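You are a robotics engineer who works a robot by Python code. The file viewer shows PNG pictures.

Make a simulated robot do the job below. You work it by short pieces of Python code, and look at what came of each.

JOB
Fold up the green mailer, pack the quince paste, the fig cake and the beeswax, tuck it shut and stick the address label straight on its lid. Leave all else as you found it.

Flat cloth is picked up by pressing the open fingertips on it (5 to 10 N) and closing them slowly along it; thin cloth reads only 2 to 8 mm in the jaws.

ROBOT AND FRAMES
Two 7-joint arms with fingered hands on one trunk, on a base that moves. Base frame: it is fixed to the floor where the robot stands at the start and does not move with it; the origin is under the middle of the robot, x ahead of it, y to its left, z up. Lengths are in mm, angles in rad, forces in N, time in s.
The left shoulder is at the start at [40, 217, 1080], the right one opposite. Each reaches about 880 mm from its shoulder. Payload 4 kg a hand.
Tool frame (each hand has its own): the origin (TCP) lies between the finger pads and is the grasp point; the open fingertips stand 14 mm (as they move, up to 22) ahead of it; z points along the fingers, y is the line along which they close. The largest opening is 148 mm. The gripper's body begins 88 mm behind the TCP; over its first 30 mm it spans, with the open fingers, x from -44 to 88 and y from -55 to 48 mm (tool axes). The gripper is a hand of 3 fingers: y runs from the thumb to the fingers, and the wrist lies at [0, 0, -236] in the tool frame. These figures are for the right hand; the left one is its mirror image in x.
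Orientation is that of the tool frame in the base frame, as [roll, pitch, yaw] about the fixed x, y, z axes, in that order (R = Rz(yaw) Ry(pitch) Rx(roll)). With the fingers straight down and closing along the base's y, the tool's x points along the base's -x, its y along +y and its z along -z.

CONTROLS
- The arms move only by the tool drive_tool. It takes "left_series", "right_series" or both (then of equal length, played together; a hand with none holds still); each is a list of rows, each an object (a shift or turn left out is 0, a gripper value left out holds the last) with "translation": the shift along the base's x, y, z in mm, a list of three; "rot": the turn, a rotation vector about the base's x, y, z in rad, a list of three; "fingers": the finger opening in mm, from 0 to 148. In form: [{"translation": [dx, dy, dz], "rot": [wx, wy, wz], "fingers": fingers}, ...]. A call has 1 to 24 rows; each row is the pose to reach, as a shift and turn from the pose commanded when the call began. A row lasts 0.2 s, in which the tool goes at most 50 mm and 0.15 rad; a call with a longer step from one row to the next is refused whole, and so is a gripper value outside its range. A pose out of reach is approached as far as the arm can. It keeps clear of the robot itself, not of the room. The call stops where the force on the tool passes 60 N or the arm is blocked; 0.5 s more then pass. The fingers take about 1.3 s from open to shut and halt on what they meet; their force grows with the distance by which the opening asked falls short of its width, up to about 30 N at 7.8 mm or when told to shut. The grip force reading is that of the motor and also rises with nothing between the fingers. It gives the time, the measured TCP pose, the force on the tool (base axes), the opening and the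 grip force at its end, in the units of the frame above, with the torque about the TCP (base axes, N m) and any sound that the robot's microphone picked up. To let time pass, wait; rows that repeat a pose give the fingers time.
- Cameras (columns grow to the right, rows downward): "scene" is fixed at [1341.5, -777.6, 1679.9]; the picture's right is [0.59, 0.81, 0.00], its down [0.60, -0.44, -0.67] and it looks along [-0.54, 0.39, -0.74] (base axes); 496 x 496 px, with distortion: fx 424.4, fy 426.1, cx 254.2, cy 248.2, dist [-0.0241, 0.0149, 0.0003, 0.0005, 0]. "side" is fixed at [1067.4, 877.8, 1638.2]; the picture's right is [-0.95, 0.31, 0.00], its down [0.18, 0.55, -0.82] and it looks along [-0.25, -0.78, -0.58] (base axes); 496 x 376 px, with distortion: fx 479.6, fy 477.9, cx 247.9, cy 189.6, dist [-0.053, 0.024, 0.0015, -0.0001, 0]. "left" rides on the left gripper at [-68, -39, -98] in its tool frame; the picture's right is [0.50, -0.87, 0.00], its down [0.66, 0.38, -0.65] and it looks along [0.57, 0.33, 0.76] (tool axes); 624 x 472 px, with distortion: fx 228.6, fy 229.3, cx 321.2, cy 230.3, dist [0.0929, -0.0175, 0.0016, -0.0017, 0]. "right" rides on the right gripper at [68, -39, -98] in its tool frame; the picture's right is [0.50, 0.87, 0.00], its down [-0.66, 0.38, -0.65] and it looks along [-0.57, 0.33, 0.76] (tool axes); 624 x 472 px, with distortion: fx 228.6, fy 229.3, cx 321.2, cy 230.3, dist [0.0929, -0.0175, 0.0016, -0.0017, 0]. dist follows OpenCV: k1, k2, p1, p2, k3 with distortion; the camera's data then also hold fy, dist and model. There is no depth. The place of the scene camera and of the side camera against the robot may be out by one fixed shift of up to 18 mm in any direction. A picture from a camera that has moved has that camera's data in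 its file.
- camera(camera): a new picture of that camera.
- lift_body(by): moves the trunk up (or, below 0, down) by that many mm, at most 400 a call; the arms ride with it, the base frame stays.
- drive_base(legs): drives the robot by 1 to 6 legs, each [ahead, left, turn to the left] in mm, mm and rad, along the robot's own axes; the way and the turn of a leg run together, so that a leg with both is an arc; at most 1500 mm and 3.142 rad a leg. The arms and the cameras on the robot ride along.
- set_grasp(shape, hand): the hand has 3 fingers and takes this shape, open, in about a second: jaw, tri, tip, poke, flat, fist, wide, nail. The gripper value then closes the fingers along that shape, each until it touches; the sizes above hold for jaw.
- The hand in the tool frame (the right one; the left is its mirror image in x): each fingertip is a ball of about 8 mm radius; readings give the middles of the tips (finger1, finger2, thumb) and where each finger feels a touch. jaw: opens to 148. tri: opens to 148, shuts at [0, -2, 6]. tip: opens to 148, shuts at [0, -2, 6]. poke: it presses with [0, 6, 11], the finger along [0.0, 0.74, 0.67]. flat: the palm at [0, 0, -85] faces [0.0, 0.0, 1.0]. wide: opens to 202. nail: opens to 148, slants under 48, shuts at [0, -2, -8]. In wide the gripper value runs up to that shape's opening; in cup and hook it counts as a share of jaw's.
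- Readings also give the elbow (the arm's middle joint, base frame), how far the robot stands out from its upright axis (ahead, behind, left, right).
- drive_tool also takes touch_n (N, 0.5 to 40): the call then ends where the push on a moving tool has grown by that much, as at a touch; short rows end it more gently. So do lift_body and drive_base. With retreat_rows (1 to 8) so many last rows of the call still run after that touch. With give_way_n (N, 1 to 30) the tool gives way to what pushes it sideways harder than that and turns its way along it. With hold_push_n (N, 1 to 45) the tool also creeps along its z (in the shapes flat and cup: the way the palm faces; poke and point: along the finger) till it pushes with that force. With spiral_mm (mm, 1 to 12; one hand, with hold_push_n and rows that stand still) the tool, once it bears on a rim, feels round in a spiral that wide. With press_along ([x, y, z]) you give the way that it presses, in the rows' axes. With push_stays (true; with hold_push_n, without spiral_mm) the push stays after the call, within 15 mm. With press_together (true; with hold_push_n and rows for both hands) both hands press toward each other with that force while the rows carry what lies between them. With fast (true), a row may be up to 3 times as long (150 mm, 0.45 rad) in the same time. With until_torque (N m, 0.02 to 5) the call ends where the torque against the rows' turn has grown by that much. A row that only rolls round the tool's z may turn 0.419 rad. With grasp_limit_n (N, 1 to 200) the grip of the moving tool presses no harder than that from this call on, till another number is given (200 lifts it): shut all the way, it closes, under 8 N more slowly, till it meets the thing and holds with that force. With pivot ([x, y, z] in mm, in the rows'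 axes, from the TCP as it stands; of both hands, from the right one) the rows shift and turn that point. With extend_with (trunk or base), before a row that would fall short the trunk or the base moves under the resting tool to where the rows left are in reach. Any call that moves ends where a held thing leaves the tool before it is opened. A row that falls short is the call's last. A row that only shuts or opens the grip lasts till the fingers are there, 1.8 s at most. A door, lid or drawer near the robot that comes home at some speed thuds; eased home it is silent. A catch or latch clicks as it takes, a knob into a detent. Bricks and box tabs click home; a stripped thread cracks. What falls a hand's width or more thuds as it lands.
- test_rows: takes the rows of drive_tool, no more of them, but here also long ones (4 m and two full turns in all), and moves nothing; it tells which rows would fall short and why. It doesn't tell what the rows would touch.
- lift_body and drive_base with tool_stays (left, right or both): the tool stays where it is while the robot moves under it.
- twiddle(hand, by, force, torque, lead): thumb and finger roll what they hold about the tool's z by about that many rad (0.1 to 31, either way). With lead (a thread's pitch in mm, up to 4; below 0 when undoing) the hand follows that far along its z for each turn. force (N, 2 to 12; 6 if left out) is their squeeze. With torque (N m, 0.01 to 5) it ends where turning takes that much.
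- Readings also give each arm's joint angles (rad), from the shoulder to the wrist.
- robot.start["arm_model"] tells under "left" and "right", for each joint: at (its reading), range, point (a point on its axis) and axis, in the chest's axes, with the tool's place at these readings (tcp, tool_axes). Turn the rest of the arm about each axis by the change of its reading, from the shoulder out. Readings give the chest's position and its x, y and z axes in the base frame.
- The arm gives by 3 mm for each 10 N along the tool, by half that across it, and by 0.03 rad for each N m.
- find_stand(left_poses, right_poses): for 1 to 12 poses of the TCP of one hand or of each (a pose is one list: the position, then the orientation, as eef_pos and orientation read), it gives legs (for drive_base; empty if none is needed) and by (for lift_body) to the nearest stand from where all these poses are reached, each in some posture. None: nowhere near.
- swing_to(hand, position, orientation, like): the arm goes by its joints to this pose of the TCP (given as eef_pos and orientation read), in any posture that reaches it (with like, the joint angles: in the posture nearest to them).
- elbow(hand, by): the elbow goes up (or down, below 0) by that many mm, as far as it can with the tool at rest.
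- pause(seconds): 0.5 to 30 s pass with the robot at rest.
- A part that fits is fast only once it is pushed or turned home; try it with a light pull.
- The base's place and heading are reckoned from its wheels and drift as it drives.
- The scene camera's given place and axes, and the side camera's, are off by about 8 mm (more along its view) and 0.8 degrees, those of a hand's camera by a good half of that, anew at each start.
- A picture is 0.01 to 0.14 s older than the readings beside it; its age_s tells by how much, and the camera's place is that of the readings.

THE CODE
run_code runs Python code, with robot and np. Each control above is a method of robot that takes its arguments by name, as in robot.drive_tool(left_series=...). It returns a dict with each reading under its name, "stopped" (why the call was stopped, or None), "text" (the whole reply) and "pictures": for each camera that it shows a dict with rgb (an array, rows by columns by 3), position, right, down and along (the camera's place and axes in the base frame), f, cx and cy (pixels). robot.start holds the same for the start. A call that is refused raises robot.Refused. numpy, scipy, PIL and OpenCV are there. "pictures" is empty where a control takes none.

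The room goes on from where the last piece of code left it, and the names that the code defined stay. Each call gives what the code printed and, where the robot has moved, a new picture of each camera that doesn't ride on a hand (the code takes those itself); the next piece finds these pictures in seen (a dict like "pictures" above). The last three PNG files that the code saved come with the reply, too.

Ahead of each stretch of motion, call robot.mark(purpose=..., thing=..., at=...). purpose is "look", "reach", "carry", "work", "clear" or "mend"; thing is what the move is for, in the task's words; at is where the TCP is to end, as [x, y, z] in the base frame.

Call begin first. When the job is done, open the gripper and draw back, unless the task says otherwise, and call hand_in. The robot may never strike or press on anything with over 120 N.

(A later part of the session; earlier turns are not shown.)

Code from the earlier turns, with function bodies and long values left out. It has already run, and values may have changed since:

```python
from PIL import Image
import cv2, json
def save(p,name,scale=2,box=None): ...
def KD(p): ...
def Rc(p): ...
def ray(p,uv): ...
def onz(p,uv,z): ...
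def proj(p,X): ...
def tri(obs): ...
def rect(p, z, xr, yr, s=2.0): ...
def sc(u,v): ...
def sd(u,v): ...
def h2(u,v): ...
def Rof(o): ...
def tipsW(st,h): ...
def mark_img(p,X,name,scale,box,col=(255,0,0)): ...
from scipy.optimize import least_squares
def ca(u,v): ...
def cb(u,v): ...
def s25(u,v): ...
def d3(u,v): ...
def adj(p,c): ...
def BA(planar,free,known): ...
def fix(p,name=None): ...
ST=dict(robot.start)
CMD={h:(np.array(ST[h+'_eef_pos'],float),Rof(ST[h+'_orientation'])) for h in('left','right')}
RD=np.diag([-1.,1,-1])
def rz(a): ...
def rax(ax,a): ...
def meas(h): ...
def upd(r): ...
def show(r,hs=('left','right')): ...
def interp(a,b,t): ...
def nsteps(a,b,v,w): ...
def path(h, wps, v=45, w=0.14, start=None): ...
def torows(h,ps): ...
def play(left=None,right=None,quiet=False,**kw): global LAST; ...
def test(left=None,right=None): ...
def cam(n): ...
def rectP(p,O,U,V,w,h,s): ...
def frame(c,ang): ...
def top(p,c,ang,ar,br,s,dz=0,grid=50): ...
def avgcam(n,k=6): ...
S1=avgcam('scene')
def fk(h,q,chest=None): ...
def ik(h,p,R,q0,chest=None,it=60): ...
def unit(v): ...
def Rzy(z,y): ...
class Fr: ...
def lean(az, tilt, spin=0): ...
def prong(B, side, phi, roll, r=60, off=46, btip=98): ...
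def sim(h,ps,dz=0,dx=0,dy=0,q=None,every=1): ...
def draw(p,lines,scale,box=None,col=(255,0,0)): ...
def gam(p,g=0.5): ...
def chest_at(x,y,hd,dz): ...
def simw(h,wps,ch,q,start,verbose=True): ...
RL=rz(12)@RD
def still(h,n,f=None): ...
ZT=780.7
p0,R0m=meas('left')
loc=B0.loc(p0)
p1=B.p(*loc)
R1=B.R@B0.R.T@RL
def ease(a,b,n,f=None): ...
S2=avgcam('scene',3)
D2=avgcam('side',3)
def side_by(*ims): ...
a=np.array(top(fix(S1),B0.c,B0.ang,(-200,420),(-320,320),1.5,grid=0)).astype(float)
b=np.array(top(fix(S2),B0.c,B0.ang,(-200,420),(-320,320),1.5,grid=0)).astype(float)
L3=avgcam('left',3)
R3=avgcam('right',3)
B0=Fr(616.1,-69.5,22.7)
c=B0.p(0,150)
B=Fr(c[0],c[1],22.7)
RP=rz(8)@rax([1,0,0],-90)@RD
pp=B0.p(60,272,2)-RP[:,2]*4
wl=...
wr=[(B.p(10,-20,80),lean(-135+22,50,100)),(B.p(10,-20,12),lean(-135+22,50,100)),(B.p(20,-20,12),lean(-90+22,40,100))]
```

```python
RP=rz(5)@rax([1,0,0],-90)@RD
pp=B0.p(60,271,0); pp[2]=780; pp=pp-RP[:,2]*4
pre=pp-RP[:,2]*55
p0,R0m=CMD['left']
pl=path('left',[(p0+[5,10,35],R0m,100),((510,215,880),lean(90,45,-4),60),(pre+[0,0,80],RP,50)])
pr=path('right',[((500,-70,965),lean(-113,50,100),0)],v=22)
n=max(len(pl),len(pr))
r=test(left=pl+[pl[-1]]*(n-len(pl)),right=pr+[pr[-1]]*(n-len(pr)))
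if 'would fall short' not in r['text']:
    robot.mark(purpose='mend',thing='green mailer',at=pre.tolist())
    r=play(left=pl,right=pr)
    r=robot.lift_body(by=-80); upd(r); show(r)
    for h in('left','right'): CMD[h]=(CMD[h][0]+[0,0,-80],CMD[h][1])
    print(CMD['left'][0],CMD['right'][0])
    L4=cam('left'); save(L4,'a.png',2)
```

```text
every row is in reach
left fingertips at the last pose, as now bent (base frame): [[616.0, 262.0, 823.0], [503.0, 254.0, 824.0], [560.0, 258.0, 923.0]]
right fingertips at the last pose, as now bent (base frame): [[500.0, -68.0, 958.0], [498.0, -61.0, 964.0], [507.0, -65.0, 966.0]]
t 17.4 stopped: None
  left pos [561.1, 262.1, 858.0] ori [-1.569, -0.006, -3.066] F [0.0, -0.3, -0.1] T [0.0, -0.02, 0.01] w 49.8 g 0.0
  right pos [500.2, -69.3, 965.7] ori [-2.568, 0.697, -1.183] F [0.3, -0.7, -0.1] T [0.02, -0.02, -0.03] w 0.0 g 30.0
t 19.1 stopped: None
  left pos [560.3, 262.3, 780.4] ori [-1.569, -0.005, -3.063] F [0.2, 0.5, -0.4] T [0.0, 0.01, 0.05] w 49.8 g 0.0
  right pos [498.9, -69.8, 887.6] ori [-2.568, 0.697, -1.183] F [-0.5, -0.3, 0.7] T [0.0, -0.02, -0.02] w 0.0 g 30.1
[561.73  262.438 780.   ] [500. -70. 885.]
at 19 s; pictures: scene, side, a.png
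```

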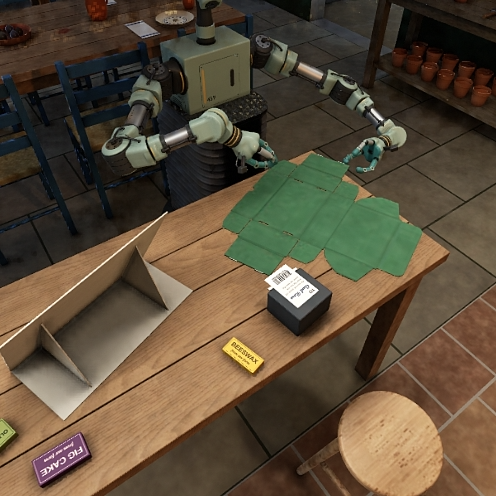

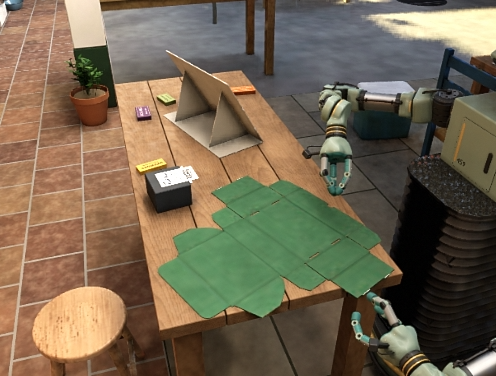

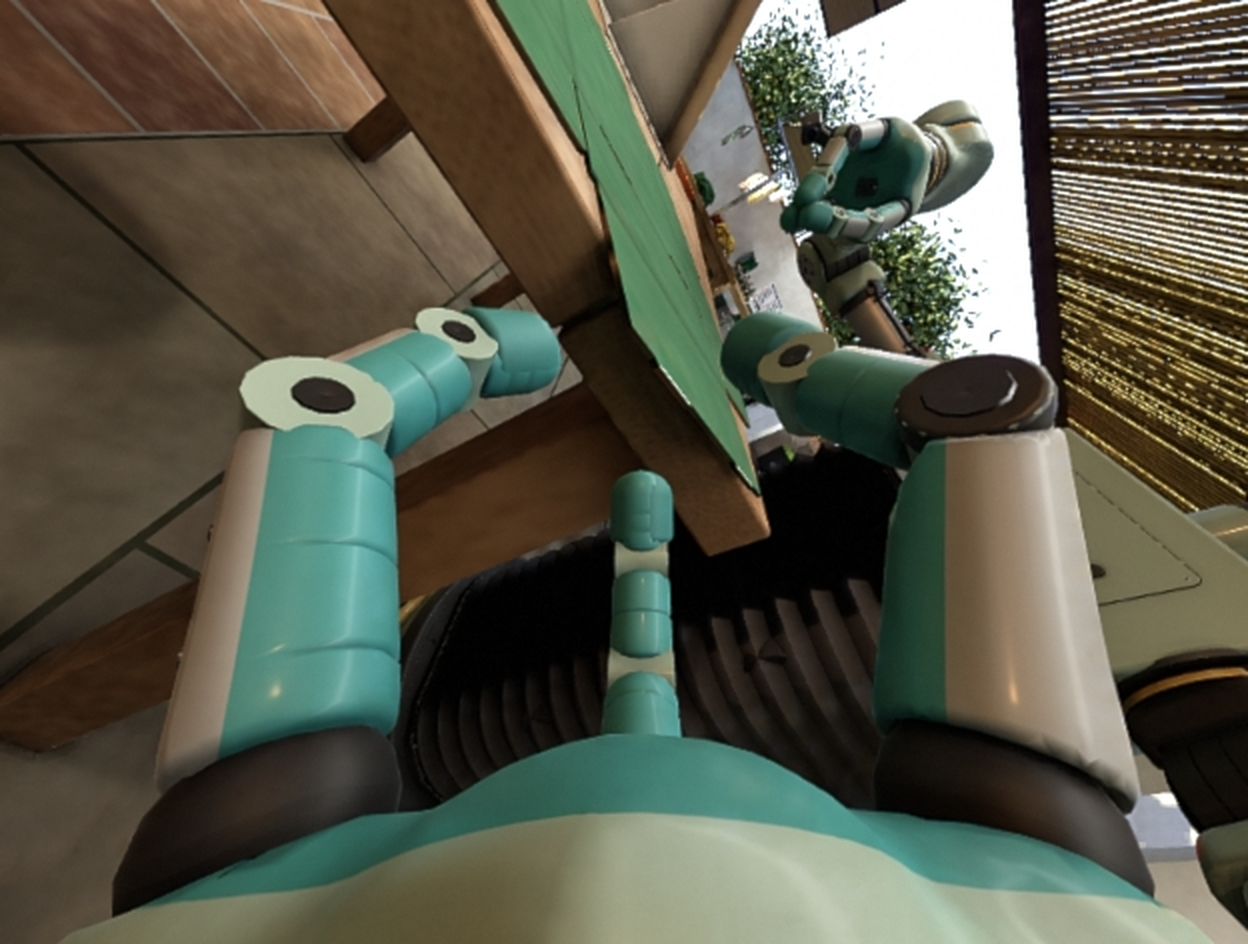

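```python
def hinge(T,p,ax,ang):
    Q=rax(ax,ang) if ang else np.eye(3); M=np.eye(4); M[:3,:3]=Q; M[:3,3]=np.array(p)-Q@np.array(p); return T@M
def model(B,**A):
    g=lambda k:A.get(k,0); T0=np.eye(4); T0[:3,:3]=B.R; T0[:3,3]=B.c; out={}
    def put(n,T,poly): 
        Q=np.array([(a,b,0,1) for a,b in poly+[poly[0]]],float); out[n]=(Q@T.T)[:,:3]
    put('base',T0,[(-80,-125.5),(-80,125.5),(80,125.5),(80,-125.5)])
    TF=hinge(T0,(-79.5,0,0),(0,1,0),g('F')); TB=hinge(T0,(79.5,0,0),(0,-1,0),g('B'))
    put('F',TF,[(-79.5,-122.5),(-79.5,122.5),(-159,122.5),(-159,-122.5)])
    put('B',TB,[(79.5,-122.5),(79.5,122.5),(158.5,122.5),(158.5,-122.5)])
    TL=hinge(TB,(158.5,0,0),(0,-1,0),g('lid')); put('lid',TL,[(158.5,-112),(158.5,112),(314,112),(314,-112)])
    TT=hinge(TL,(314,0,0),(0,-1,0),g('tuck')); put('tuck',TT,[(314,-109),(314,109),(375,109),(387,96),(387,-96),(375,-109)])
    for s,n in((1,'L'),(-1,'R')):
        for T,sa,m in((TF,-1,'f'),(TB,1,'b')):
            put('e'+m+n,hinge(T,(0,s*122.5,0),(s,0,0),g('e'+m+n)),[(sa*a,s*b) for a,b in[(83,122.5),(83,198),(142,198),(153,175),(157,122.5)]])
        put('w'+n,hinge(TL,(0,s*112,0),(s,0,0),g('w'+n)),[(a,s*b) for a,b in[(161,112),(165,128),(177,145),(228,184),(283,184),(308,112)]])
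        TO=hinge(T0,(0,s*125.5,0),(s,0,0),g('o'+n)); put('o'+n,TO,[(a,s*b) for a,b in[(-81,125.5),(-81,205),(81,205),(81,125.5)]])
        TR=hinge(TO,(0,s*205,0),(s,0,0),g('i'+n)/2); TI=hinge(TR,(0,s*211,0),(s,0,0),g('i'+n)/2)
        put('i'+n,TI,[(a,s*b) for a,b in[(-77,211),(-75,288),(75,288),(77,211)]])
        for sa in(1,-1): put('slot%d'%sa+n,T0,[(sa*a,s*b) for a,b in[(26,116.5),(26,121),(59,121),(59,116.5)]])
    return out
draw(fix(L4),list(model(B0).values())+[[(422,183,ZT),(1035,170,ZT)],[(422,183,ZT),(411,-500,ZT)]],4,(220,0,440,300)).save('a.png')
```

```text
at 19 s; pictures: a.png
```

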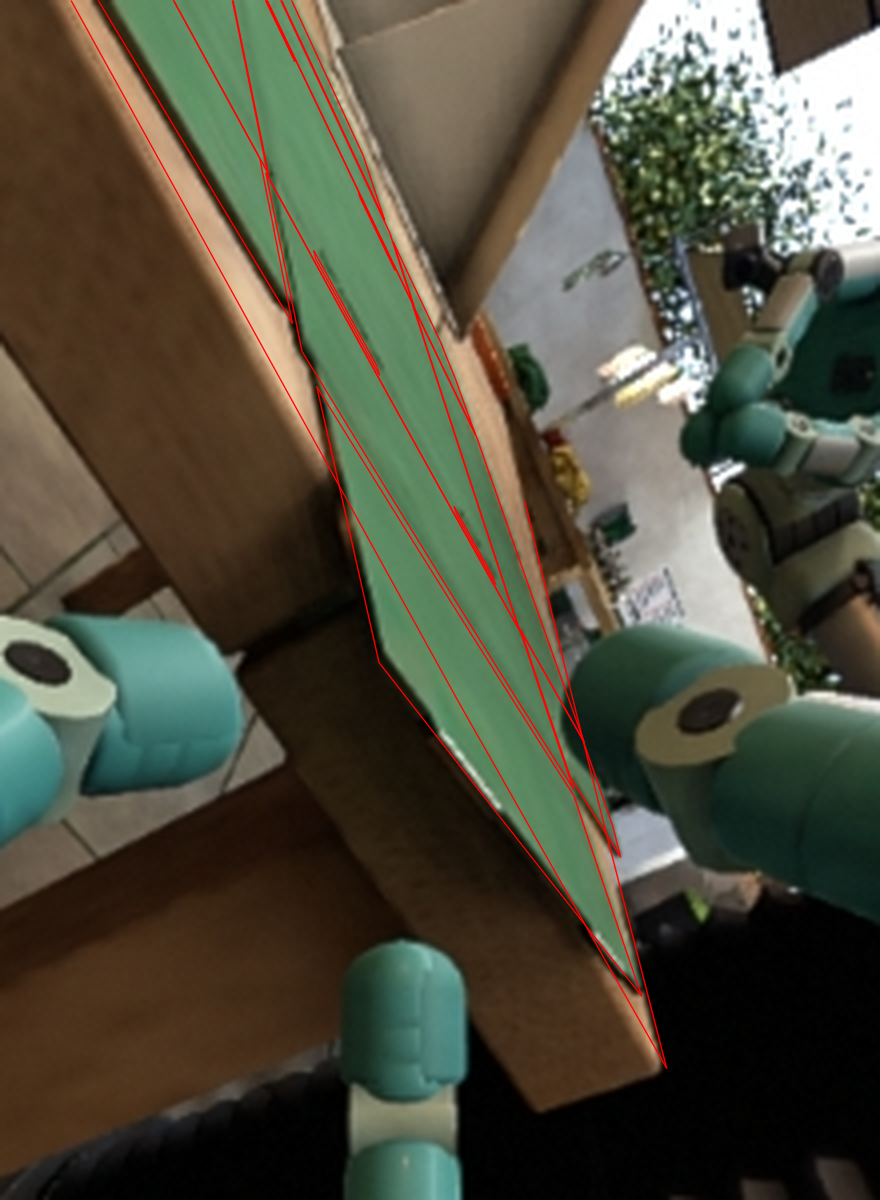

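```python
pp=np.array([562.,204.,779.5])
robot.mark(purpose='reach',thing='green mailer',at=pp.tolist())
pl=ease(CMD['left'],(pp,RP),5,50)
r=play(left=pl+[(pp,RP,0)],grasp_limit_n=15)
print(r['left_fingertips'])
L5=cam('left'); save(L5,'a.png',3,(150,0,500,330))
```

```text
t 23.6 stopped: None
  left pos [563.3, 203.8, 778.8] ori [-1.568, -0.006, -3.066] F [0.7, -0.5, 2.3] T [0.01, 0.02, 0.01] w 2.9 g 14.8
  > left_touch: [-, -, [0.4, -5.2, 5.9]]
[[-5.4, 3.9, 4.5], [5.4, 4.2, 4.5], [0.2, -8.9, 6.0]]
at 24 s; pictures: scene, side, a.png
```

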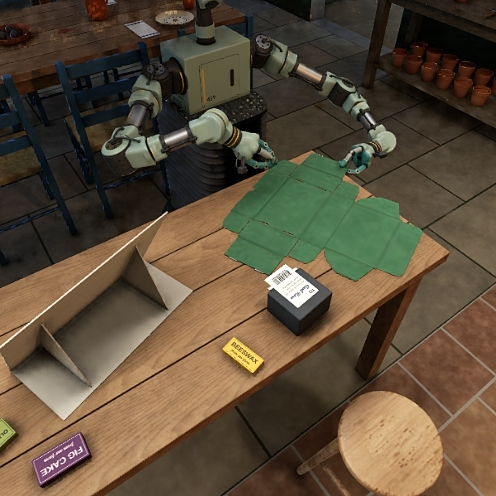

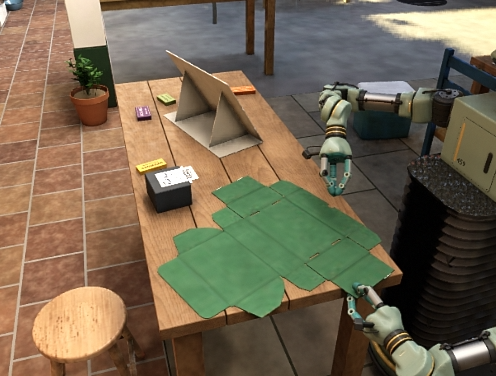

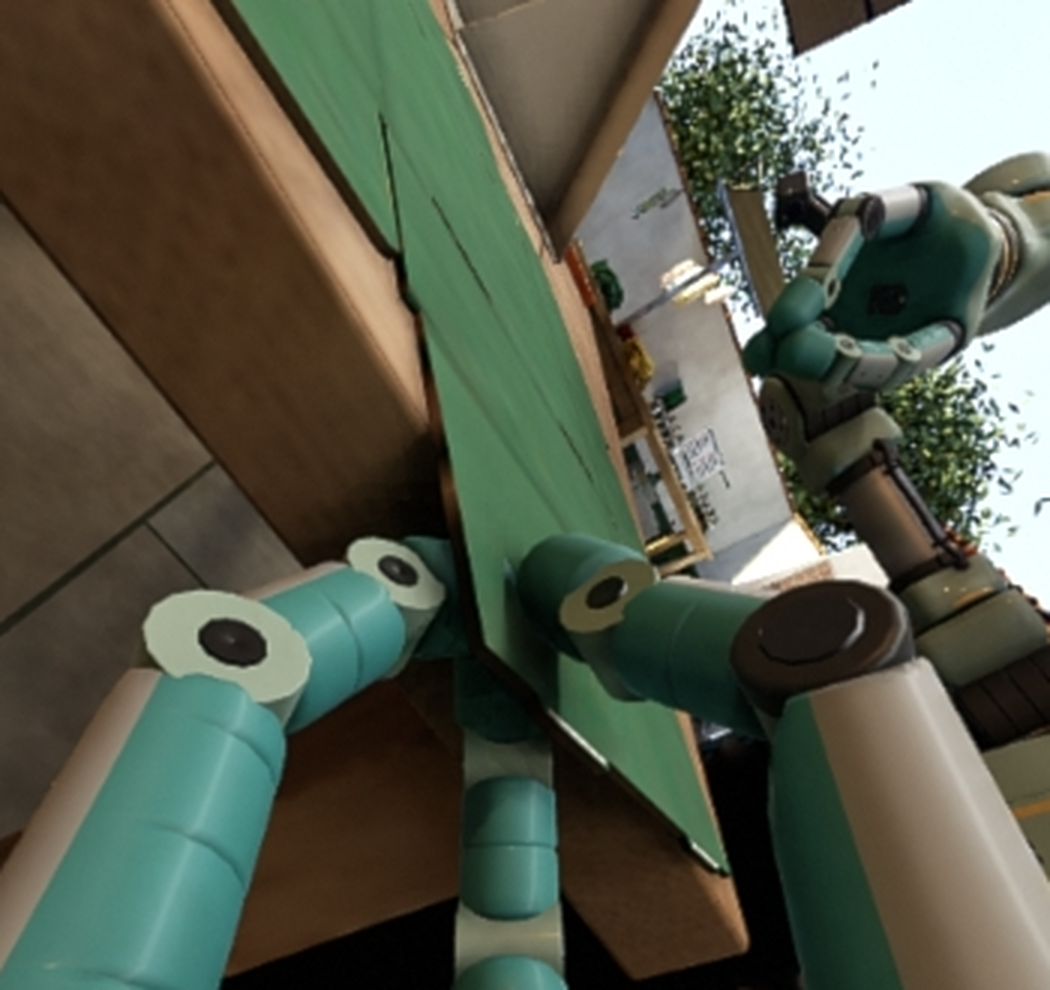

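```python
p1=pp+[-80,140,3]
robot.mark(purpose='work',thing='green mailer',at=p1.tolist())
pl=[(pp+[0,0,2],RP,0)]+ease((pp+[0,0,3],RP),(p1,RP),11,0)
r=play(left=pl,grasp_limit_n=30)
print(r['left_fingertips'])
S2=avgcam('scene',3); D2=avgcam('side',3)
B=Fr(B0.c[0]-80,B0.c[1]+140,22.7)
side_by(top(fix(S2),B.c,B.ang,(-200,420),(-320,320),1.2),top(fix(D2),B.c,B.ang,(-200,420),(-320,320),1.2)).save('a.png')
```

```text
t 27.2 stopped: None
  left pos [480.3, 343.2, 779.3] ori [-1.57, -0.005, -3.074] F [0.7, 0.2, -0.1] T [0.03, 0.04, 0.04] w 2.9 g 29.3
  > left_touch: [-, -, [0.3, -3.3, 5.7]]
[[-5.0, 3.9, 5.3], [5.4, 4.2, 4.5], [0.3, -8.3, 5.5]]
at 27 s; pictures: scene, side, a.png
```

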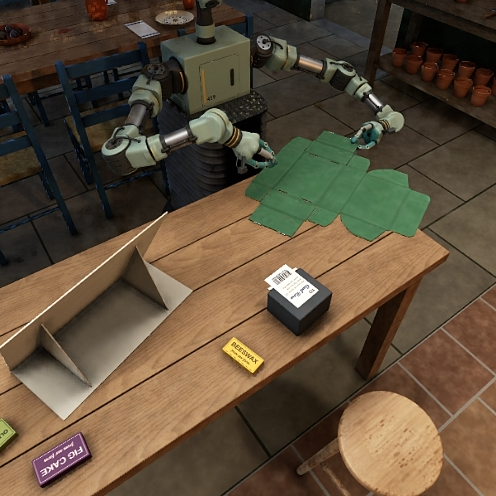

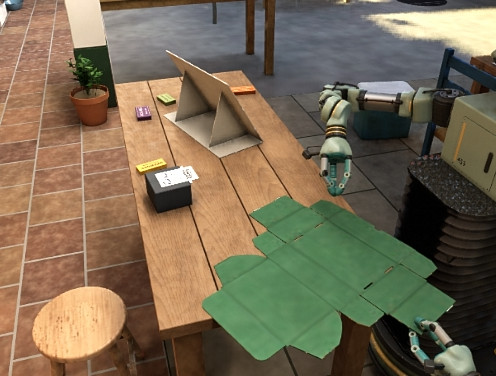

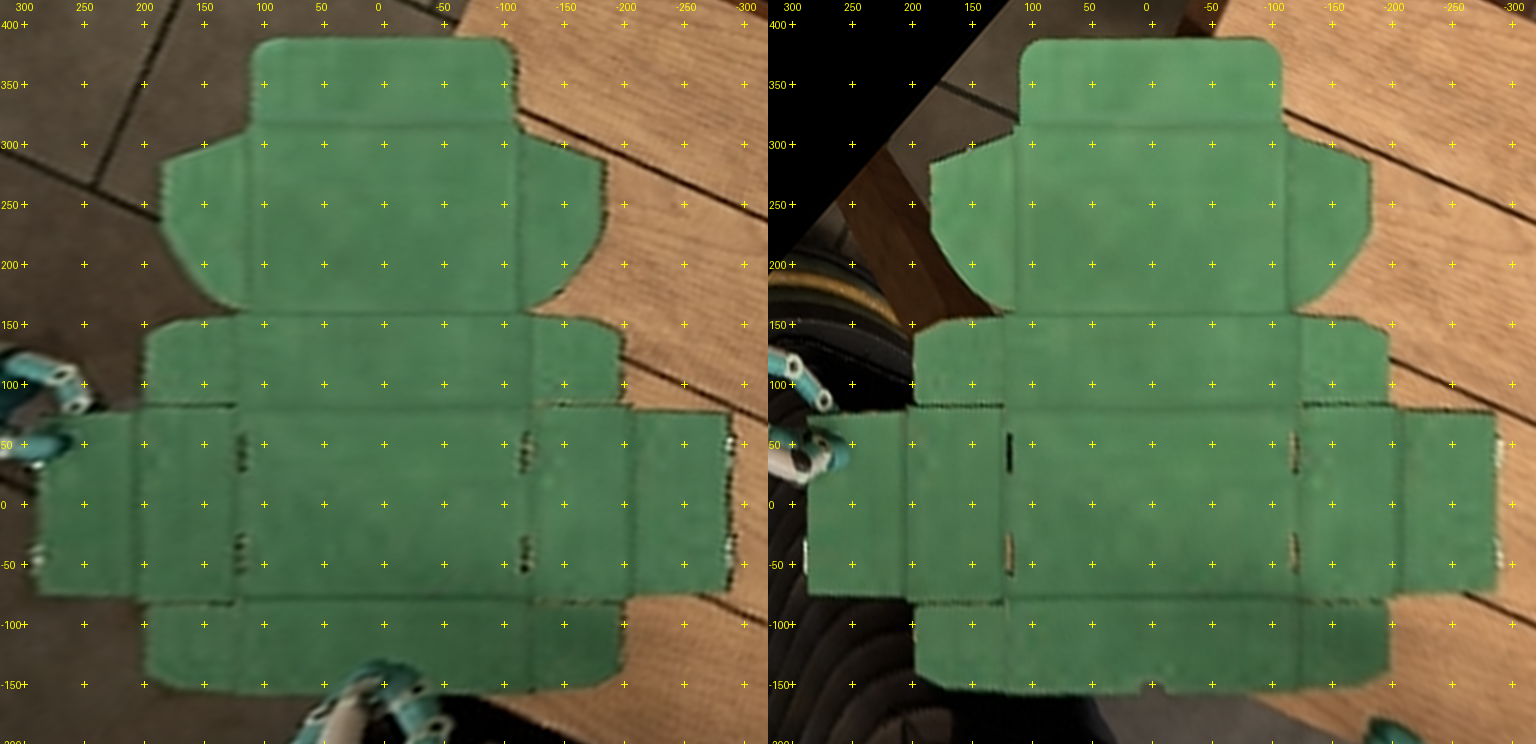

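```python
B=Fr(537.3,71.5,22.7)
RH1=lean(-113,50,100)
ph=B.p(10,-20,26)
robot.mark(purpose='reach',thing='green mailer',at=B.p(10,-20,12).tolist())
r=play(right=ease(CMD['right'],(ph,RH1),6,0),quiet=True)
r=play(right=still('right',7),hold_push_n=12,press_along=[0,0,-1],push_stays=True)
print(B.loc(meas('right')[0]),r['right_joint angles'],r['right_elbow'])
```

```text
t 30.4 stopped: None
  right pos [554.0, 57.4, 801.8] ori [-2.56, 0.693, -1.178] F [-1.5, 0.1, 13.5] T [-0.25, 0.1, -0.05] w 0.0 g 30.3
  > left_touch: [-, -, [0.0, -4.1, 4.1]]
  > right_touch: [[23.1, 14.0, -3.2], -, -]
[  9.965 -19.452  20.1  ] [1.258, 0.482, -1.29, 1.785, -2.173, 1.031, 0.81] [364.7, -362.4, 911.7]
at 30 s; pictures: scene, side
```

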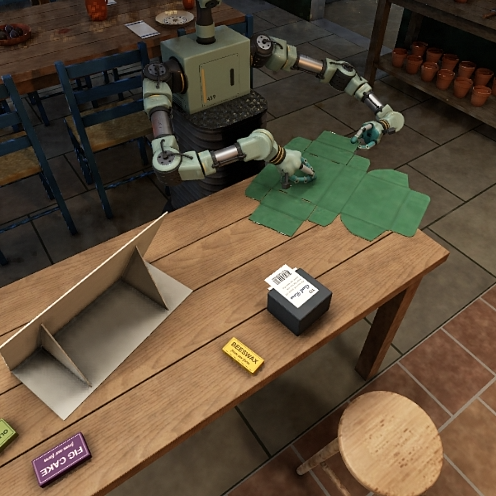

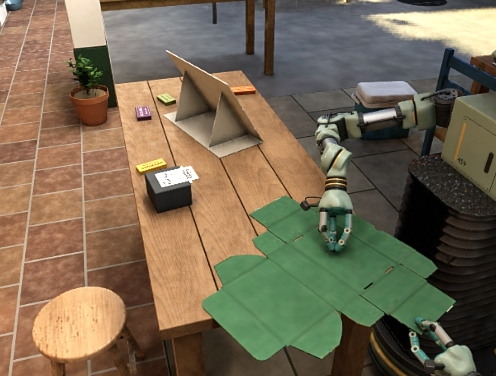

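```python
p0=CMD['left'][0]
pA=B.p(150,275,-50); RA=prong(B,1,0,120)[1]
robot.mark(purpose='reach',thing='green mailer',at=pA.tolist())
pl=[(p0,RP,35)]+path('left',[(p0+[5,35,0],RP,50,18),(B.p(135,295,-25),B.R@rax([0,1,0],45)@rax([1,0,0],-90)@RD,60),(pA,RA,60)])
r=test(left=pl)
if 'would fall short' not in r['text']:
    r=play(left=pl)
    r=robot.set_grasp(shape='flat',hand='left'); upd(r); show(r); print(r['left_fingertips'],r['left_joint angles'])
    L5=cam('left'); save(L5,'a.png',2)
```

```text
every row is in reach
left fingertips at the last pose, as now bent (base frame): [[565.0, 376.0, 728.0], [569.0, 378.0, 736.0], [577.0, 381.0, 726.0]]
t 35.8 stopped: None
  left pos [568.8, 382.9, 728.8] ori [1.549, -1.043, 0.425] F [0.5, -0.6, 1.0] T [-0.03, 0.01, -0.01] w 60.6 g 0.2
  > right_touch: [[23.4, 14.3, -2.9], -, -]
t 36.7 stopped: None
  left pos [568.8, 382.9, 728.8] ori [1.549, -1.046, 0.425] F [-0.2, 0.1, 0.2] T [0.02, -0.05, -0.01] w 142.2 g 0.1
  right pos [554.1, 57.4, 801.8] ori [-2.56, 0.692, -1.179] F [-0.7, 0.5, 11.8] T [-0.26, 0.13, -0.01] w 0.0 g 29.3
  > right_touch: [[23.1, 14.0, -3.2], -, -]
[[-15.3, 14.4, 15.3], [18.2, 9.6, 15.3], [0.4, 29.0, -6.7]] [0.986, 0.843, -1.494, 0.473, -0.471, 1.946, -0.618]
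at 37 s; pictures: scene, side, a.png
```

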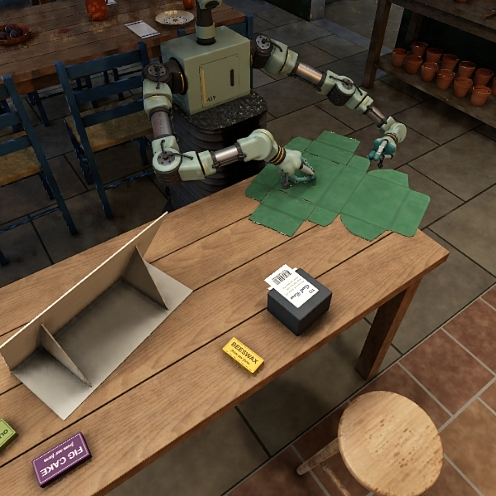

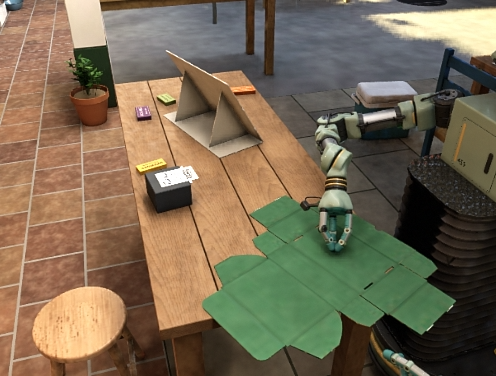

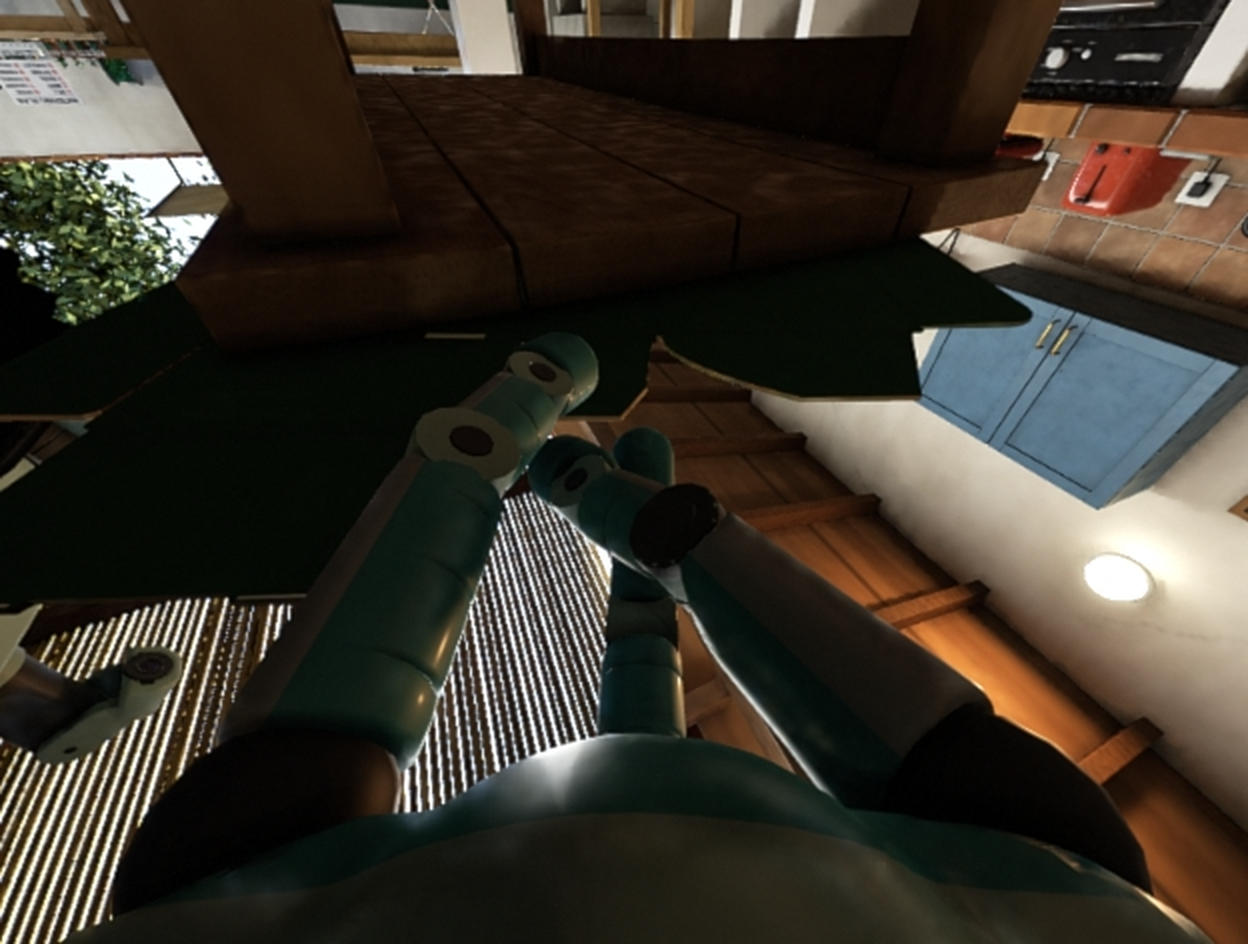

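```python
T2=np.array([18.2,9.6,15.3])
def prong2(B,side,phi,r=60,btip=98,pitch=12,rollf=1.0,off=9.5,roll0=120):
    f=np.radians(phi)
    tip=B.p(side*(79.5+r*np.cos(f)+off*np.sin(f)),btip,r*np.sin(f)-off*np.cos(f))
    R=rax([1,0,0],-pitch)@rax([0,1,0],roll0)@rax([1,0,0],-90)@RD
    R=B.R@rax([0,1,0],-side*phi*rollf)@R
    return tip-R@T2,R
p,R=prong2(B,1,0); print(B.loc(p),B.R.T@R[:,2],B.R.T@R@unit([.866,.5,0]))
pl=path('left',[prong2(B,1,0,btip=170,off=26),prong2(B,1,0,off=22)],v=35)+[(*prong2(B,1,f),None) for f in np.arange(-3,46,6)]
r=test(left=pl)
r2=test(left=[(*prong2(B,1,f),None) for f in(0,45,90,125)])
if 'would fall short' not in r['text']:
    robot.mark(purpose='work',thing='green mailer back wall',at=pl[-1][0].tolist())
    r=play(left=pl); show(r,('right',))
    S2=cam('scene'); D2=cam('side')
    M=list(model(B,B=45).values())
    side_by(draw(fix(S2),M,3.5,(230,70,450,260)),draw(fix(D2),M,2.8,(190,140,470,376))).save('a.png')
```

```text
[138.714 108.691 -32.793] [-0.    -0.978  0.208] [-0.     0.208  0.978]
every row is in reach
left fingertips at the last pose, as now bent (base frame): [[624.0, 208.0, 784.0], [617.0, 212.0, 816.0], [599.0, 226.0, 790.0]]
every row is in reach
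left fingertips at the last pose, as now bent (base frame): [[579.0, 189.0, 834.0], [547.0, 182.0, 834.0], [561.0, 210.0, 820.0]]
t 40.3 stopped: None
  left pos [629.1, 229.7, 798.2] ori [-1.007, -1.256, 2.846] F [3.5, 4.0, -5.5] T [-0.11, -0.07, -0.09] w 0.0 g 0.1
  > left_touch: [-, [30.2, 15.5, -7.5], -]
  > right_touch: [[22.8, 14.1, -2.5], -, -]
t 40.3 stopped: None
  right pos [552.6, 58.3, 803.0] ori [-2.567, 0.692, -1.184] F [-4.6, -0.8, 12.6] T [-0.25, 0.16, -0.08] w 0.0 g 30.0
  > left_touch: [-, [30.2, 15.5, -7.5], -]
  > right_touch: [[22.8, 14.1, -2.5], -, -]
Traceback (most recent call last):
  File "code26", line 17, in <module>
    M=list(model(B,B=45).values())
           ~~~~~^^^^^^^^
TypeError: model() got multiple values for argument 'B'
at 40 s; pictures: scene, side
```

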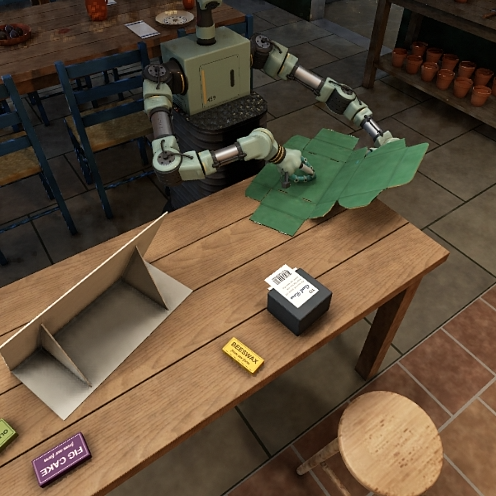

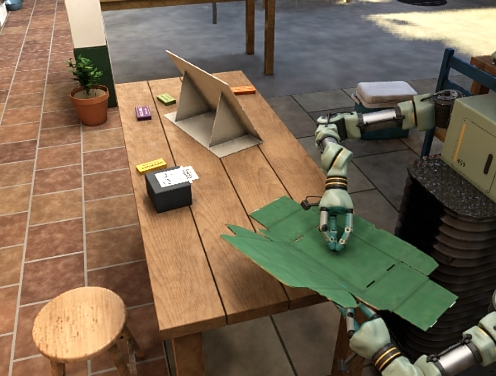

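```python
import inspect
def model(Bx,/,**A):
    g=lambda k:A.get(k,0); T0=np.eye(4); T0[:3,:3]=Bx.R@rax([1,0,0],g('rx'))@rax([0,1,0],g('ry')); T0[:3,3]=Bx.c+[0,0,g('dz')]; out={}
    def put(n,T,poly): 
        Q=np.array([(a,b,0,1) for a,b in poly+[poly[0]]],float); out[n]=(Q@T.T)[:,:3]
    put('base',T0,[(-80,-125.5),(-80,125.5),(80,125.5),(80,-125.5)])
    TF=hinge(T0,(-79.5,0,0),(0,1,0),g('F')); TB=hinge(T0,(79.5,0,0),(0,-1,0),g('B'))
    put('F',TF,[(-79.5,-122.5),(-79.5,122.5),(-159,122.5),(-159,-122.5)])
    put('B',TB,[(79.5,-122.5),(79.5,122.5),(158.5,122.5),(158.5,-122.5)])
    TL=hinge(TB,(158.5,0,0),(0,-1,0),g('lid')); put('lid',TL,[(158.5,-112),(158.5,112),(314,112),(314,-112)])
    TT=hinge(TL,(314,0,0),(0,-1,0),g('tuck')); put('tuck',TT,[(314,-109),(314,109),(375,109),(387,96),(387,-96),(375,-109)])
    for s,n in((1,'L'),(-1,'R')):
        for T,sa,m in((TF,-1,'f'),(TB,1,'b')):
            put('e'+m+n,hinge(T,(0,s*122.5,0),(s,0,0),g('e'+m+n)),[(sa*a,s*b) for a,b in[(83,122.5),(83,198),(142,198),(153,175),(157,122.5)]])
        put('w'+n,hinge(TL,(0,s*112,0),(s,0,0),g('w'+n)),[(a,s*b) for a,b in[(161,112),(165,128),(177,145),(228,184),(283,184),(308,112)]])
        TO=hinge(T0,(0,s*125.5,0),(s,0,0),g('o'+n)); put('o'+n,TO,[(a,s*b) for a,b in[(-81,125.5),(-81,205),(81,205),(81,125.5)]])
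        TR=hinge(TO,(0,s*205,0),(s,0,0),g('i'+n)/2); TI=hinge(TR,(0,s*211,0),(s,0,0),g('i'+n)/2)
        put('i'+n,TI,[(a,s*b) for a,b in[(-77,211),(-75,288),(75,288),(77,211)]])
        for sa in(1,-1): put('slot%d'%sa+n,T0,[(sa*a,s*b) for a,b in[(26,116.5),(26,121),(59,121),(59,116.5)]])
    return out
SB=(230,70,450,260); DB=(190,140,470,376)
def over(Bx,A,name='a.png',S=None,D=None,sb=None,db=None):
    M=list(model(Bx,**A).values()) if A is not None else []
    sb=sb or SB; db=db or DB
    side_by(draw(fix(S or S2),M,780/(sb[2]-sb[0]),sb),draw(fix(D or D2),M,780/(db[2]-db[0]),db)).save(name)
S2=avgcam('scene',3); D2=avgcam('side',3)
over(B,dict(B=45)); over(B,None,'b.png')
L5=cam('left'); R5=cam('right'); side_by(draw(fix(L5),[],1.25),draw(fix(R5),list(model(B,B=45).values()),1.25)).save('c.png')
```

```text
at 40 s; pictures: a.png, b.png, c.png
```

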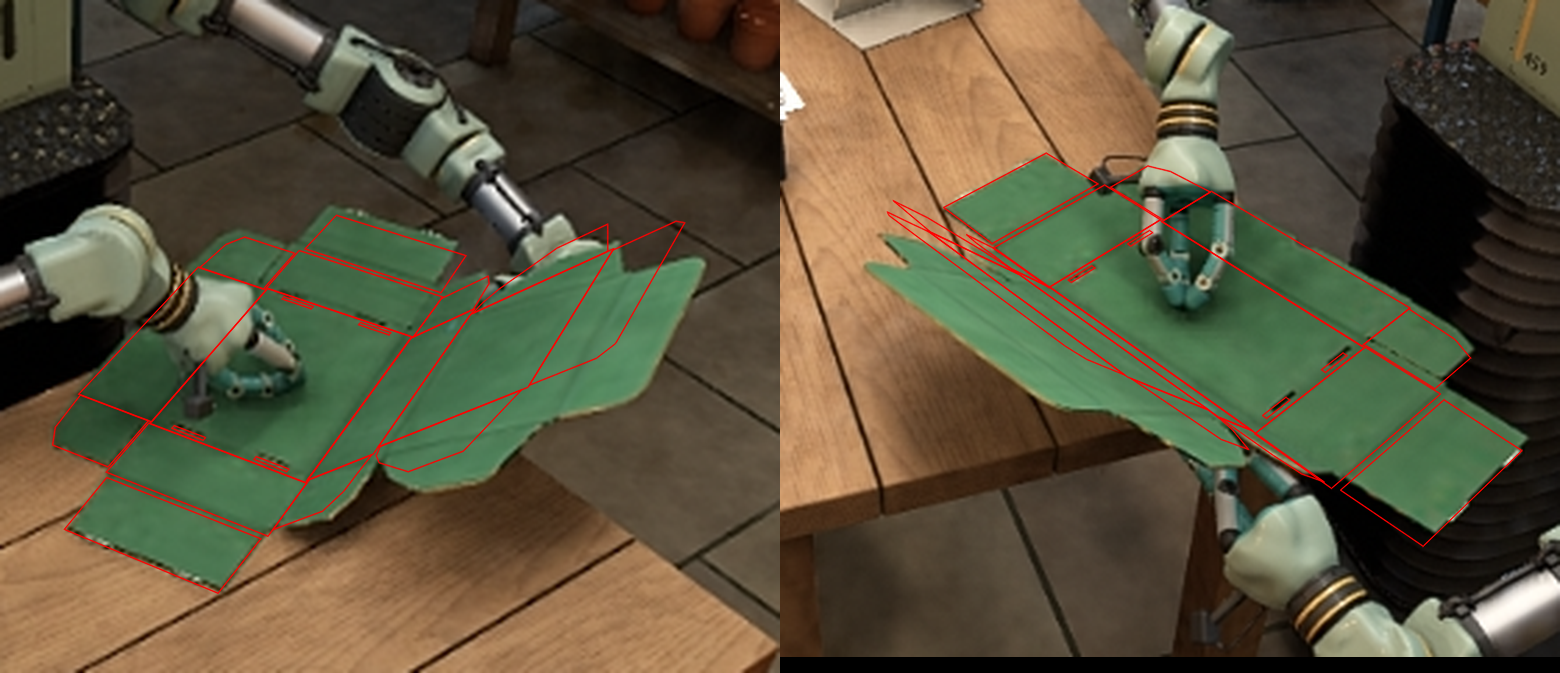

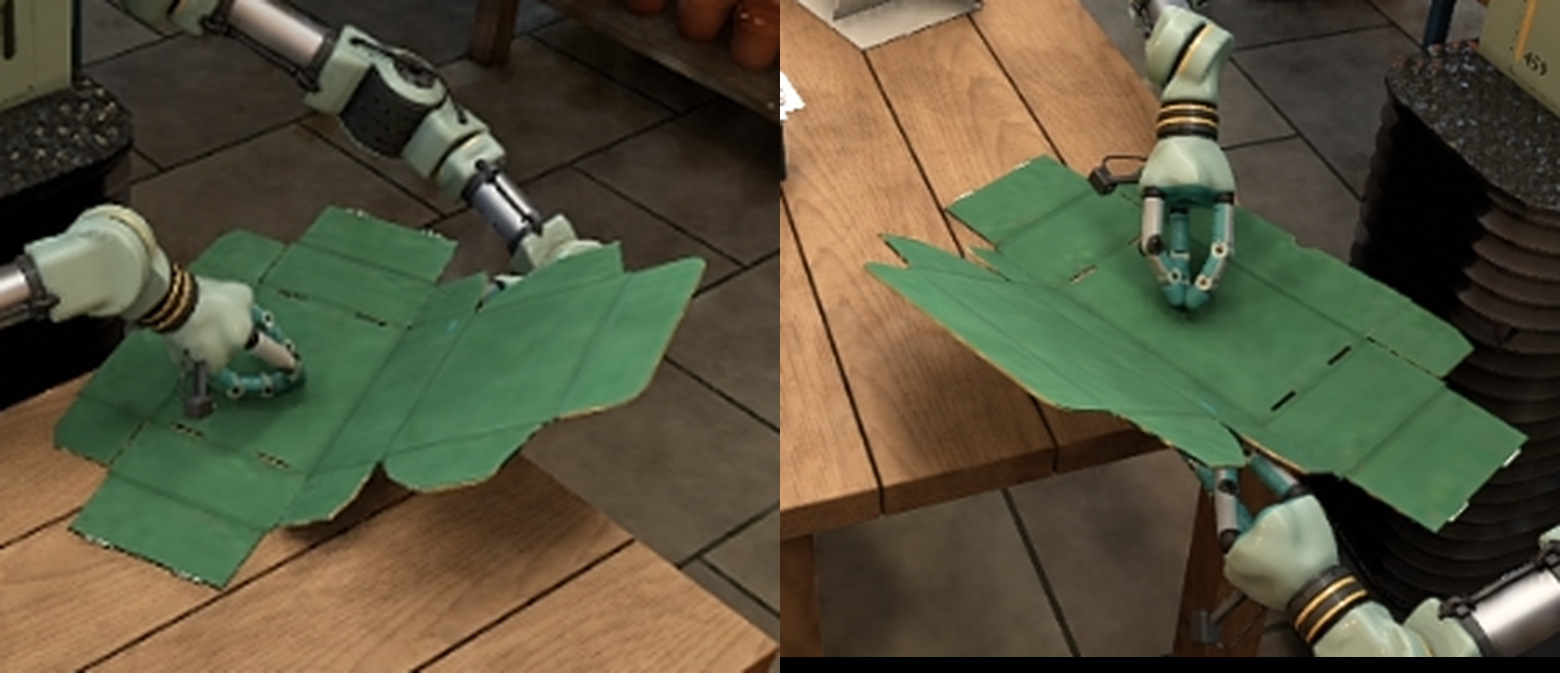

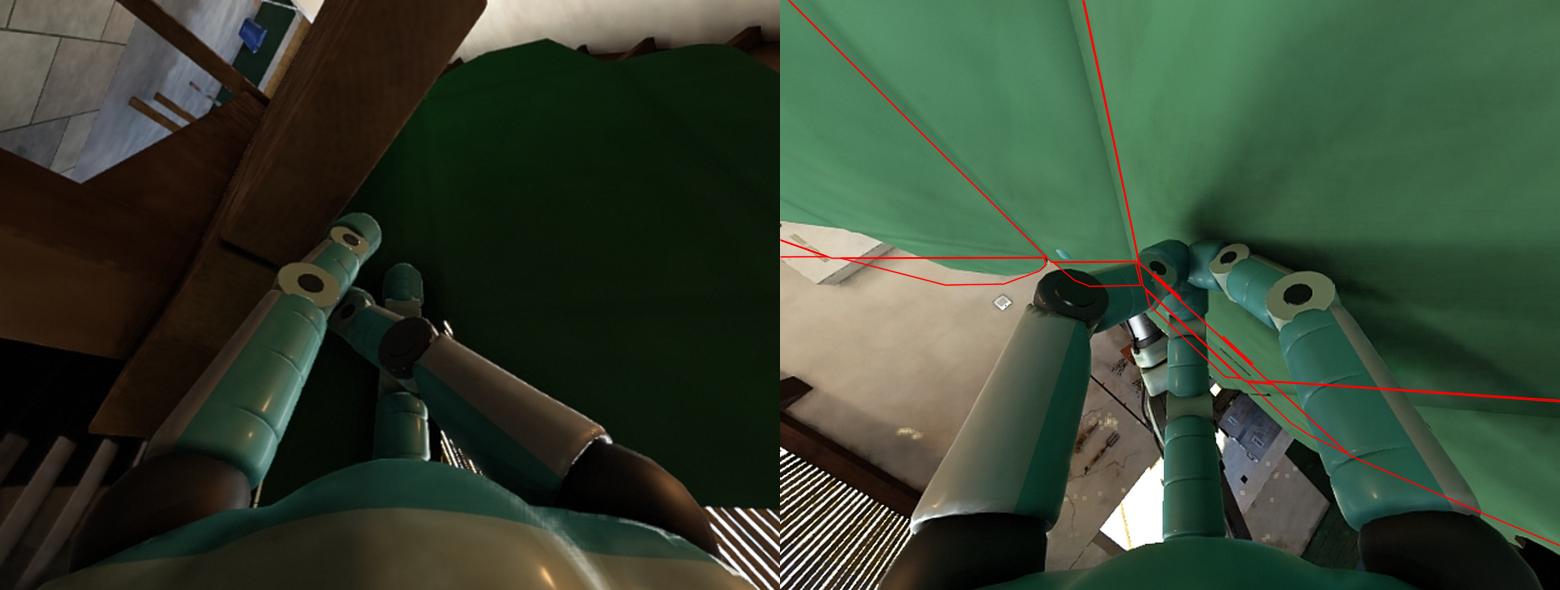

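```python
from scipy.ndimage import map_coordinates
def green(p):
    I=p['rgb'].astype(float)+2; R,G,Bc=I[...,0],I[...,1],I[...,2]
    return (G-R)/(G+R),(G-Bc)/(G+Bc)
def robotmask(p,grow=1.0):
    m=np.zeros(p['rgb'].shape[:2],np.uint8)
    for h in('left','right'):
        P_,R_,pts,_=fk(h,ST[h+'_joint angles']); tp,tR=meas(h); sx=-1 if h=='left' else 1
        segs=[(pts[1],pts[3],62),(pts[3],pts[5],58),(pts[5],tp-tR[:,2]*115,52),(tp+tR@[sx*68,-39,-100],tp+tR@[sx*40,-23,-125],18)]
        for t,d in zip(ST[h+'_fingertips'],[(sx*.866,.5),(-sx*.866,.5),(0,-1)]):
            d=np.array([*d,0]); t=np.array(t); rr=max(t@d,0); kn=d*(46+rr*0.3)+[0,0,-35]
            segs+=[(tp+tR@(d*38+[0,0,-88]),tp+tR@kn,15),(tp+tR@kn,tp+tR@t,15)]
        for a,b,r in segs:
            X=np.linspace(a,b,10); uv=proj(p,X); dep=(X-p['position'])@p['along']
            for (u,v),d in zip(uv,dep):
                if d>40 and u>-2000: cv2.circle(m,(int(u),int(v)),int(grow*r*p['f']/d+1),1,-1)
    return m
def fit(pics,Bx,A,keys,its=(10,7,5,3,3),prior=None,verbose=True):
    A=dict(A); A.update(x=Bx.c[0],y=Bx.c[1],ang=Bx.ang); x0=np.array([A.get(k,0.) for k in keys],float); x=x0.copy()
    sig=np.array([(prior or {}).get(k,30) for k in keys])
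    def mk(x):
        a=dict(A); a.update(zip(keys,x)); return model(Fr(a['x'],a['y'],a['ang'],Bx.c[2]),**a),a
    def samples(M):
        X=[];Tn=[]
        for n,Q in M.items():
            if n.startswith('slot'): continue
            for i in range(len(Q)-1):
                k=max(1,int(round(np.linalg.norm(Q[i+1]-Q[i])/8+1e-3)))
                t=((np.arange(k)+.5)/k)[:,None]; X.append(Q[i]*(1-t)+Q[i+1]*t); Tn.append(np.repeat([unit(Q[i+1]-Q[i])],k,0))
        return np.concatenate(X),np.concatenate(Tn)
    pre=[(p,green(p),robotmask(p)) for p in pics]
    for rng in its:
        M,_=mk(x); X,Tn=samples(M); obs=[]
        for p,(g1,g2),rm in pre:
            H,Wd=g1.shape; mask=np.zeros((H*2,Wd*2),np.uint8)
            for Q in M.values():
                uv=proj(p,np.concatenate([np.linspace(Q[i],Q[i+1],4) for i in range(len(Q)-1)]))
                if uv.min()>-3000: cv2.fillPoly(mask,[((uv+.5)*2-.5).round().astype(np.int32)],1)
            mask=cv2.morphologyEx(mask,cv2.MORPH_CLOSE,np.ones((5,5),np.uint8))
            uv=proj(p,X); tn=proj(p,X+Tn)-uv; n=np.c_[tn[:,1],-tn[:,0]]; n/=np.linalg.norm(n,axis=1,keepdims=True)+1e-9
            at=lambda im,q,o=1:map_coordinates(im,[q[:,1],q[:,0]],order=o,mode='nearest')
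            a=at(mask,(uv+2*n)*2+.5,0); b=at(mask,(uv-2*n)*2+.5,0); n[(a>0)]*=-1
            ok=(a!=b)&(at(rm,uv,0)==0)&(uv[:,0]>3)&(uv[:,0]<Wd-4)&(uv[:,1]>3)&(uv[:,1]<H-4)
            idx=np.where(ok)[0]; s=np.arange(-rng,rng+.01,.25); I=[];N=[];U=[]
            for i in idx:
                pr=at(g1,uv[i]+s[:,None]*n[i])-0.08
                c=np.where((pr[:-1]>0)&(pr[1:]<=0))[0]
                if len(c)==0: continue
                c=c[np.argmin(np.abs(s[c]))]; I.append(i);N.append(n[i]);U.append(uv[i]+n[i]*(s[c]+.25*pr[c]/(pr[c]-pr[c+1])))
            if I: obs.append((p,np.array(I),np.array(N),np.array(U)))
        def res(x):
            X,_=samples(mk(x)[0])
            return np.concatenate([((proj(p,X[I])-U)*N).sum(1) for p,I,N,U in obs]+[(x-x0)/sig])
        s_=least_squares(res,x,loss='cauchy',f_scale=max(.7,rng/4)); x=s_.x
    a=mk(x)[1]; cov=np.linalg.inv(s_.jac.T@s_.jac)
    if verbose: print('n',len(s_.fun),'med',np.median(np.abs(s_.fun)).round(2),{k:'%.1f±%.1f'%(v,np.sqrt(c)) for k,v,c in zip(keys,x,np.diag(cov))})
    Bn=Fr(a.pop('x'),a.pop('y'),a.pop('ang'),Bx.c[2]); return Bn,a
Bf,A=fit([fix(S2),fix(D2)],B,dict(B=40,lid=-5),['x','y','ang','dz','rx','ry','B','lid','tuck','F','oL','oR','wL','wR'])
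over(Bf,A)
```

```text
n 434 med 0.38 {'x': '532.8±0.6', 'y': '73.9±0.5', 'ang': '23.9±0.1', 'dz': '2.9±1.5', 'rx': '1.4±0.2', 'ry': '-0.9±0.6', 'B': '35.2±1.9', 'lid': '-0.5±2.2', 'tuck': '2.9±1.1', 'F': '2.0±2.1', 'oL': '-0.2±0.7', 'oR': '1.5±0.7', 'wL': '2.6±1.9', 'wR': '0.8±1.1'}
at 40 s; pictures: a.png
```

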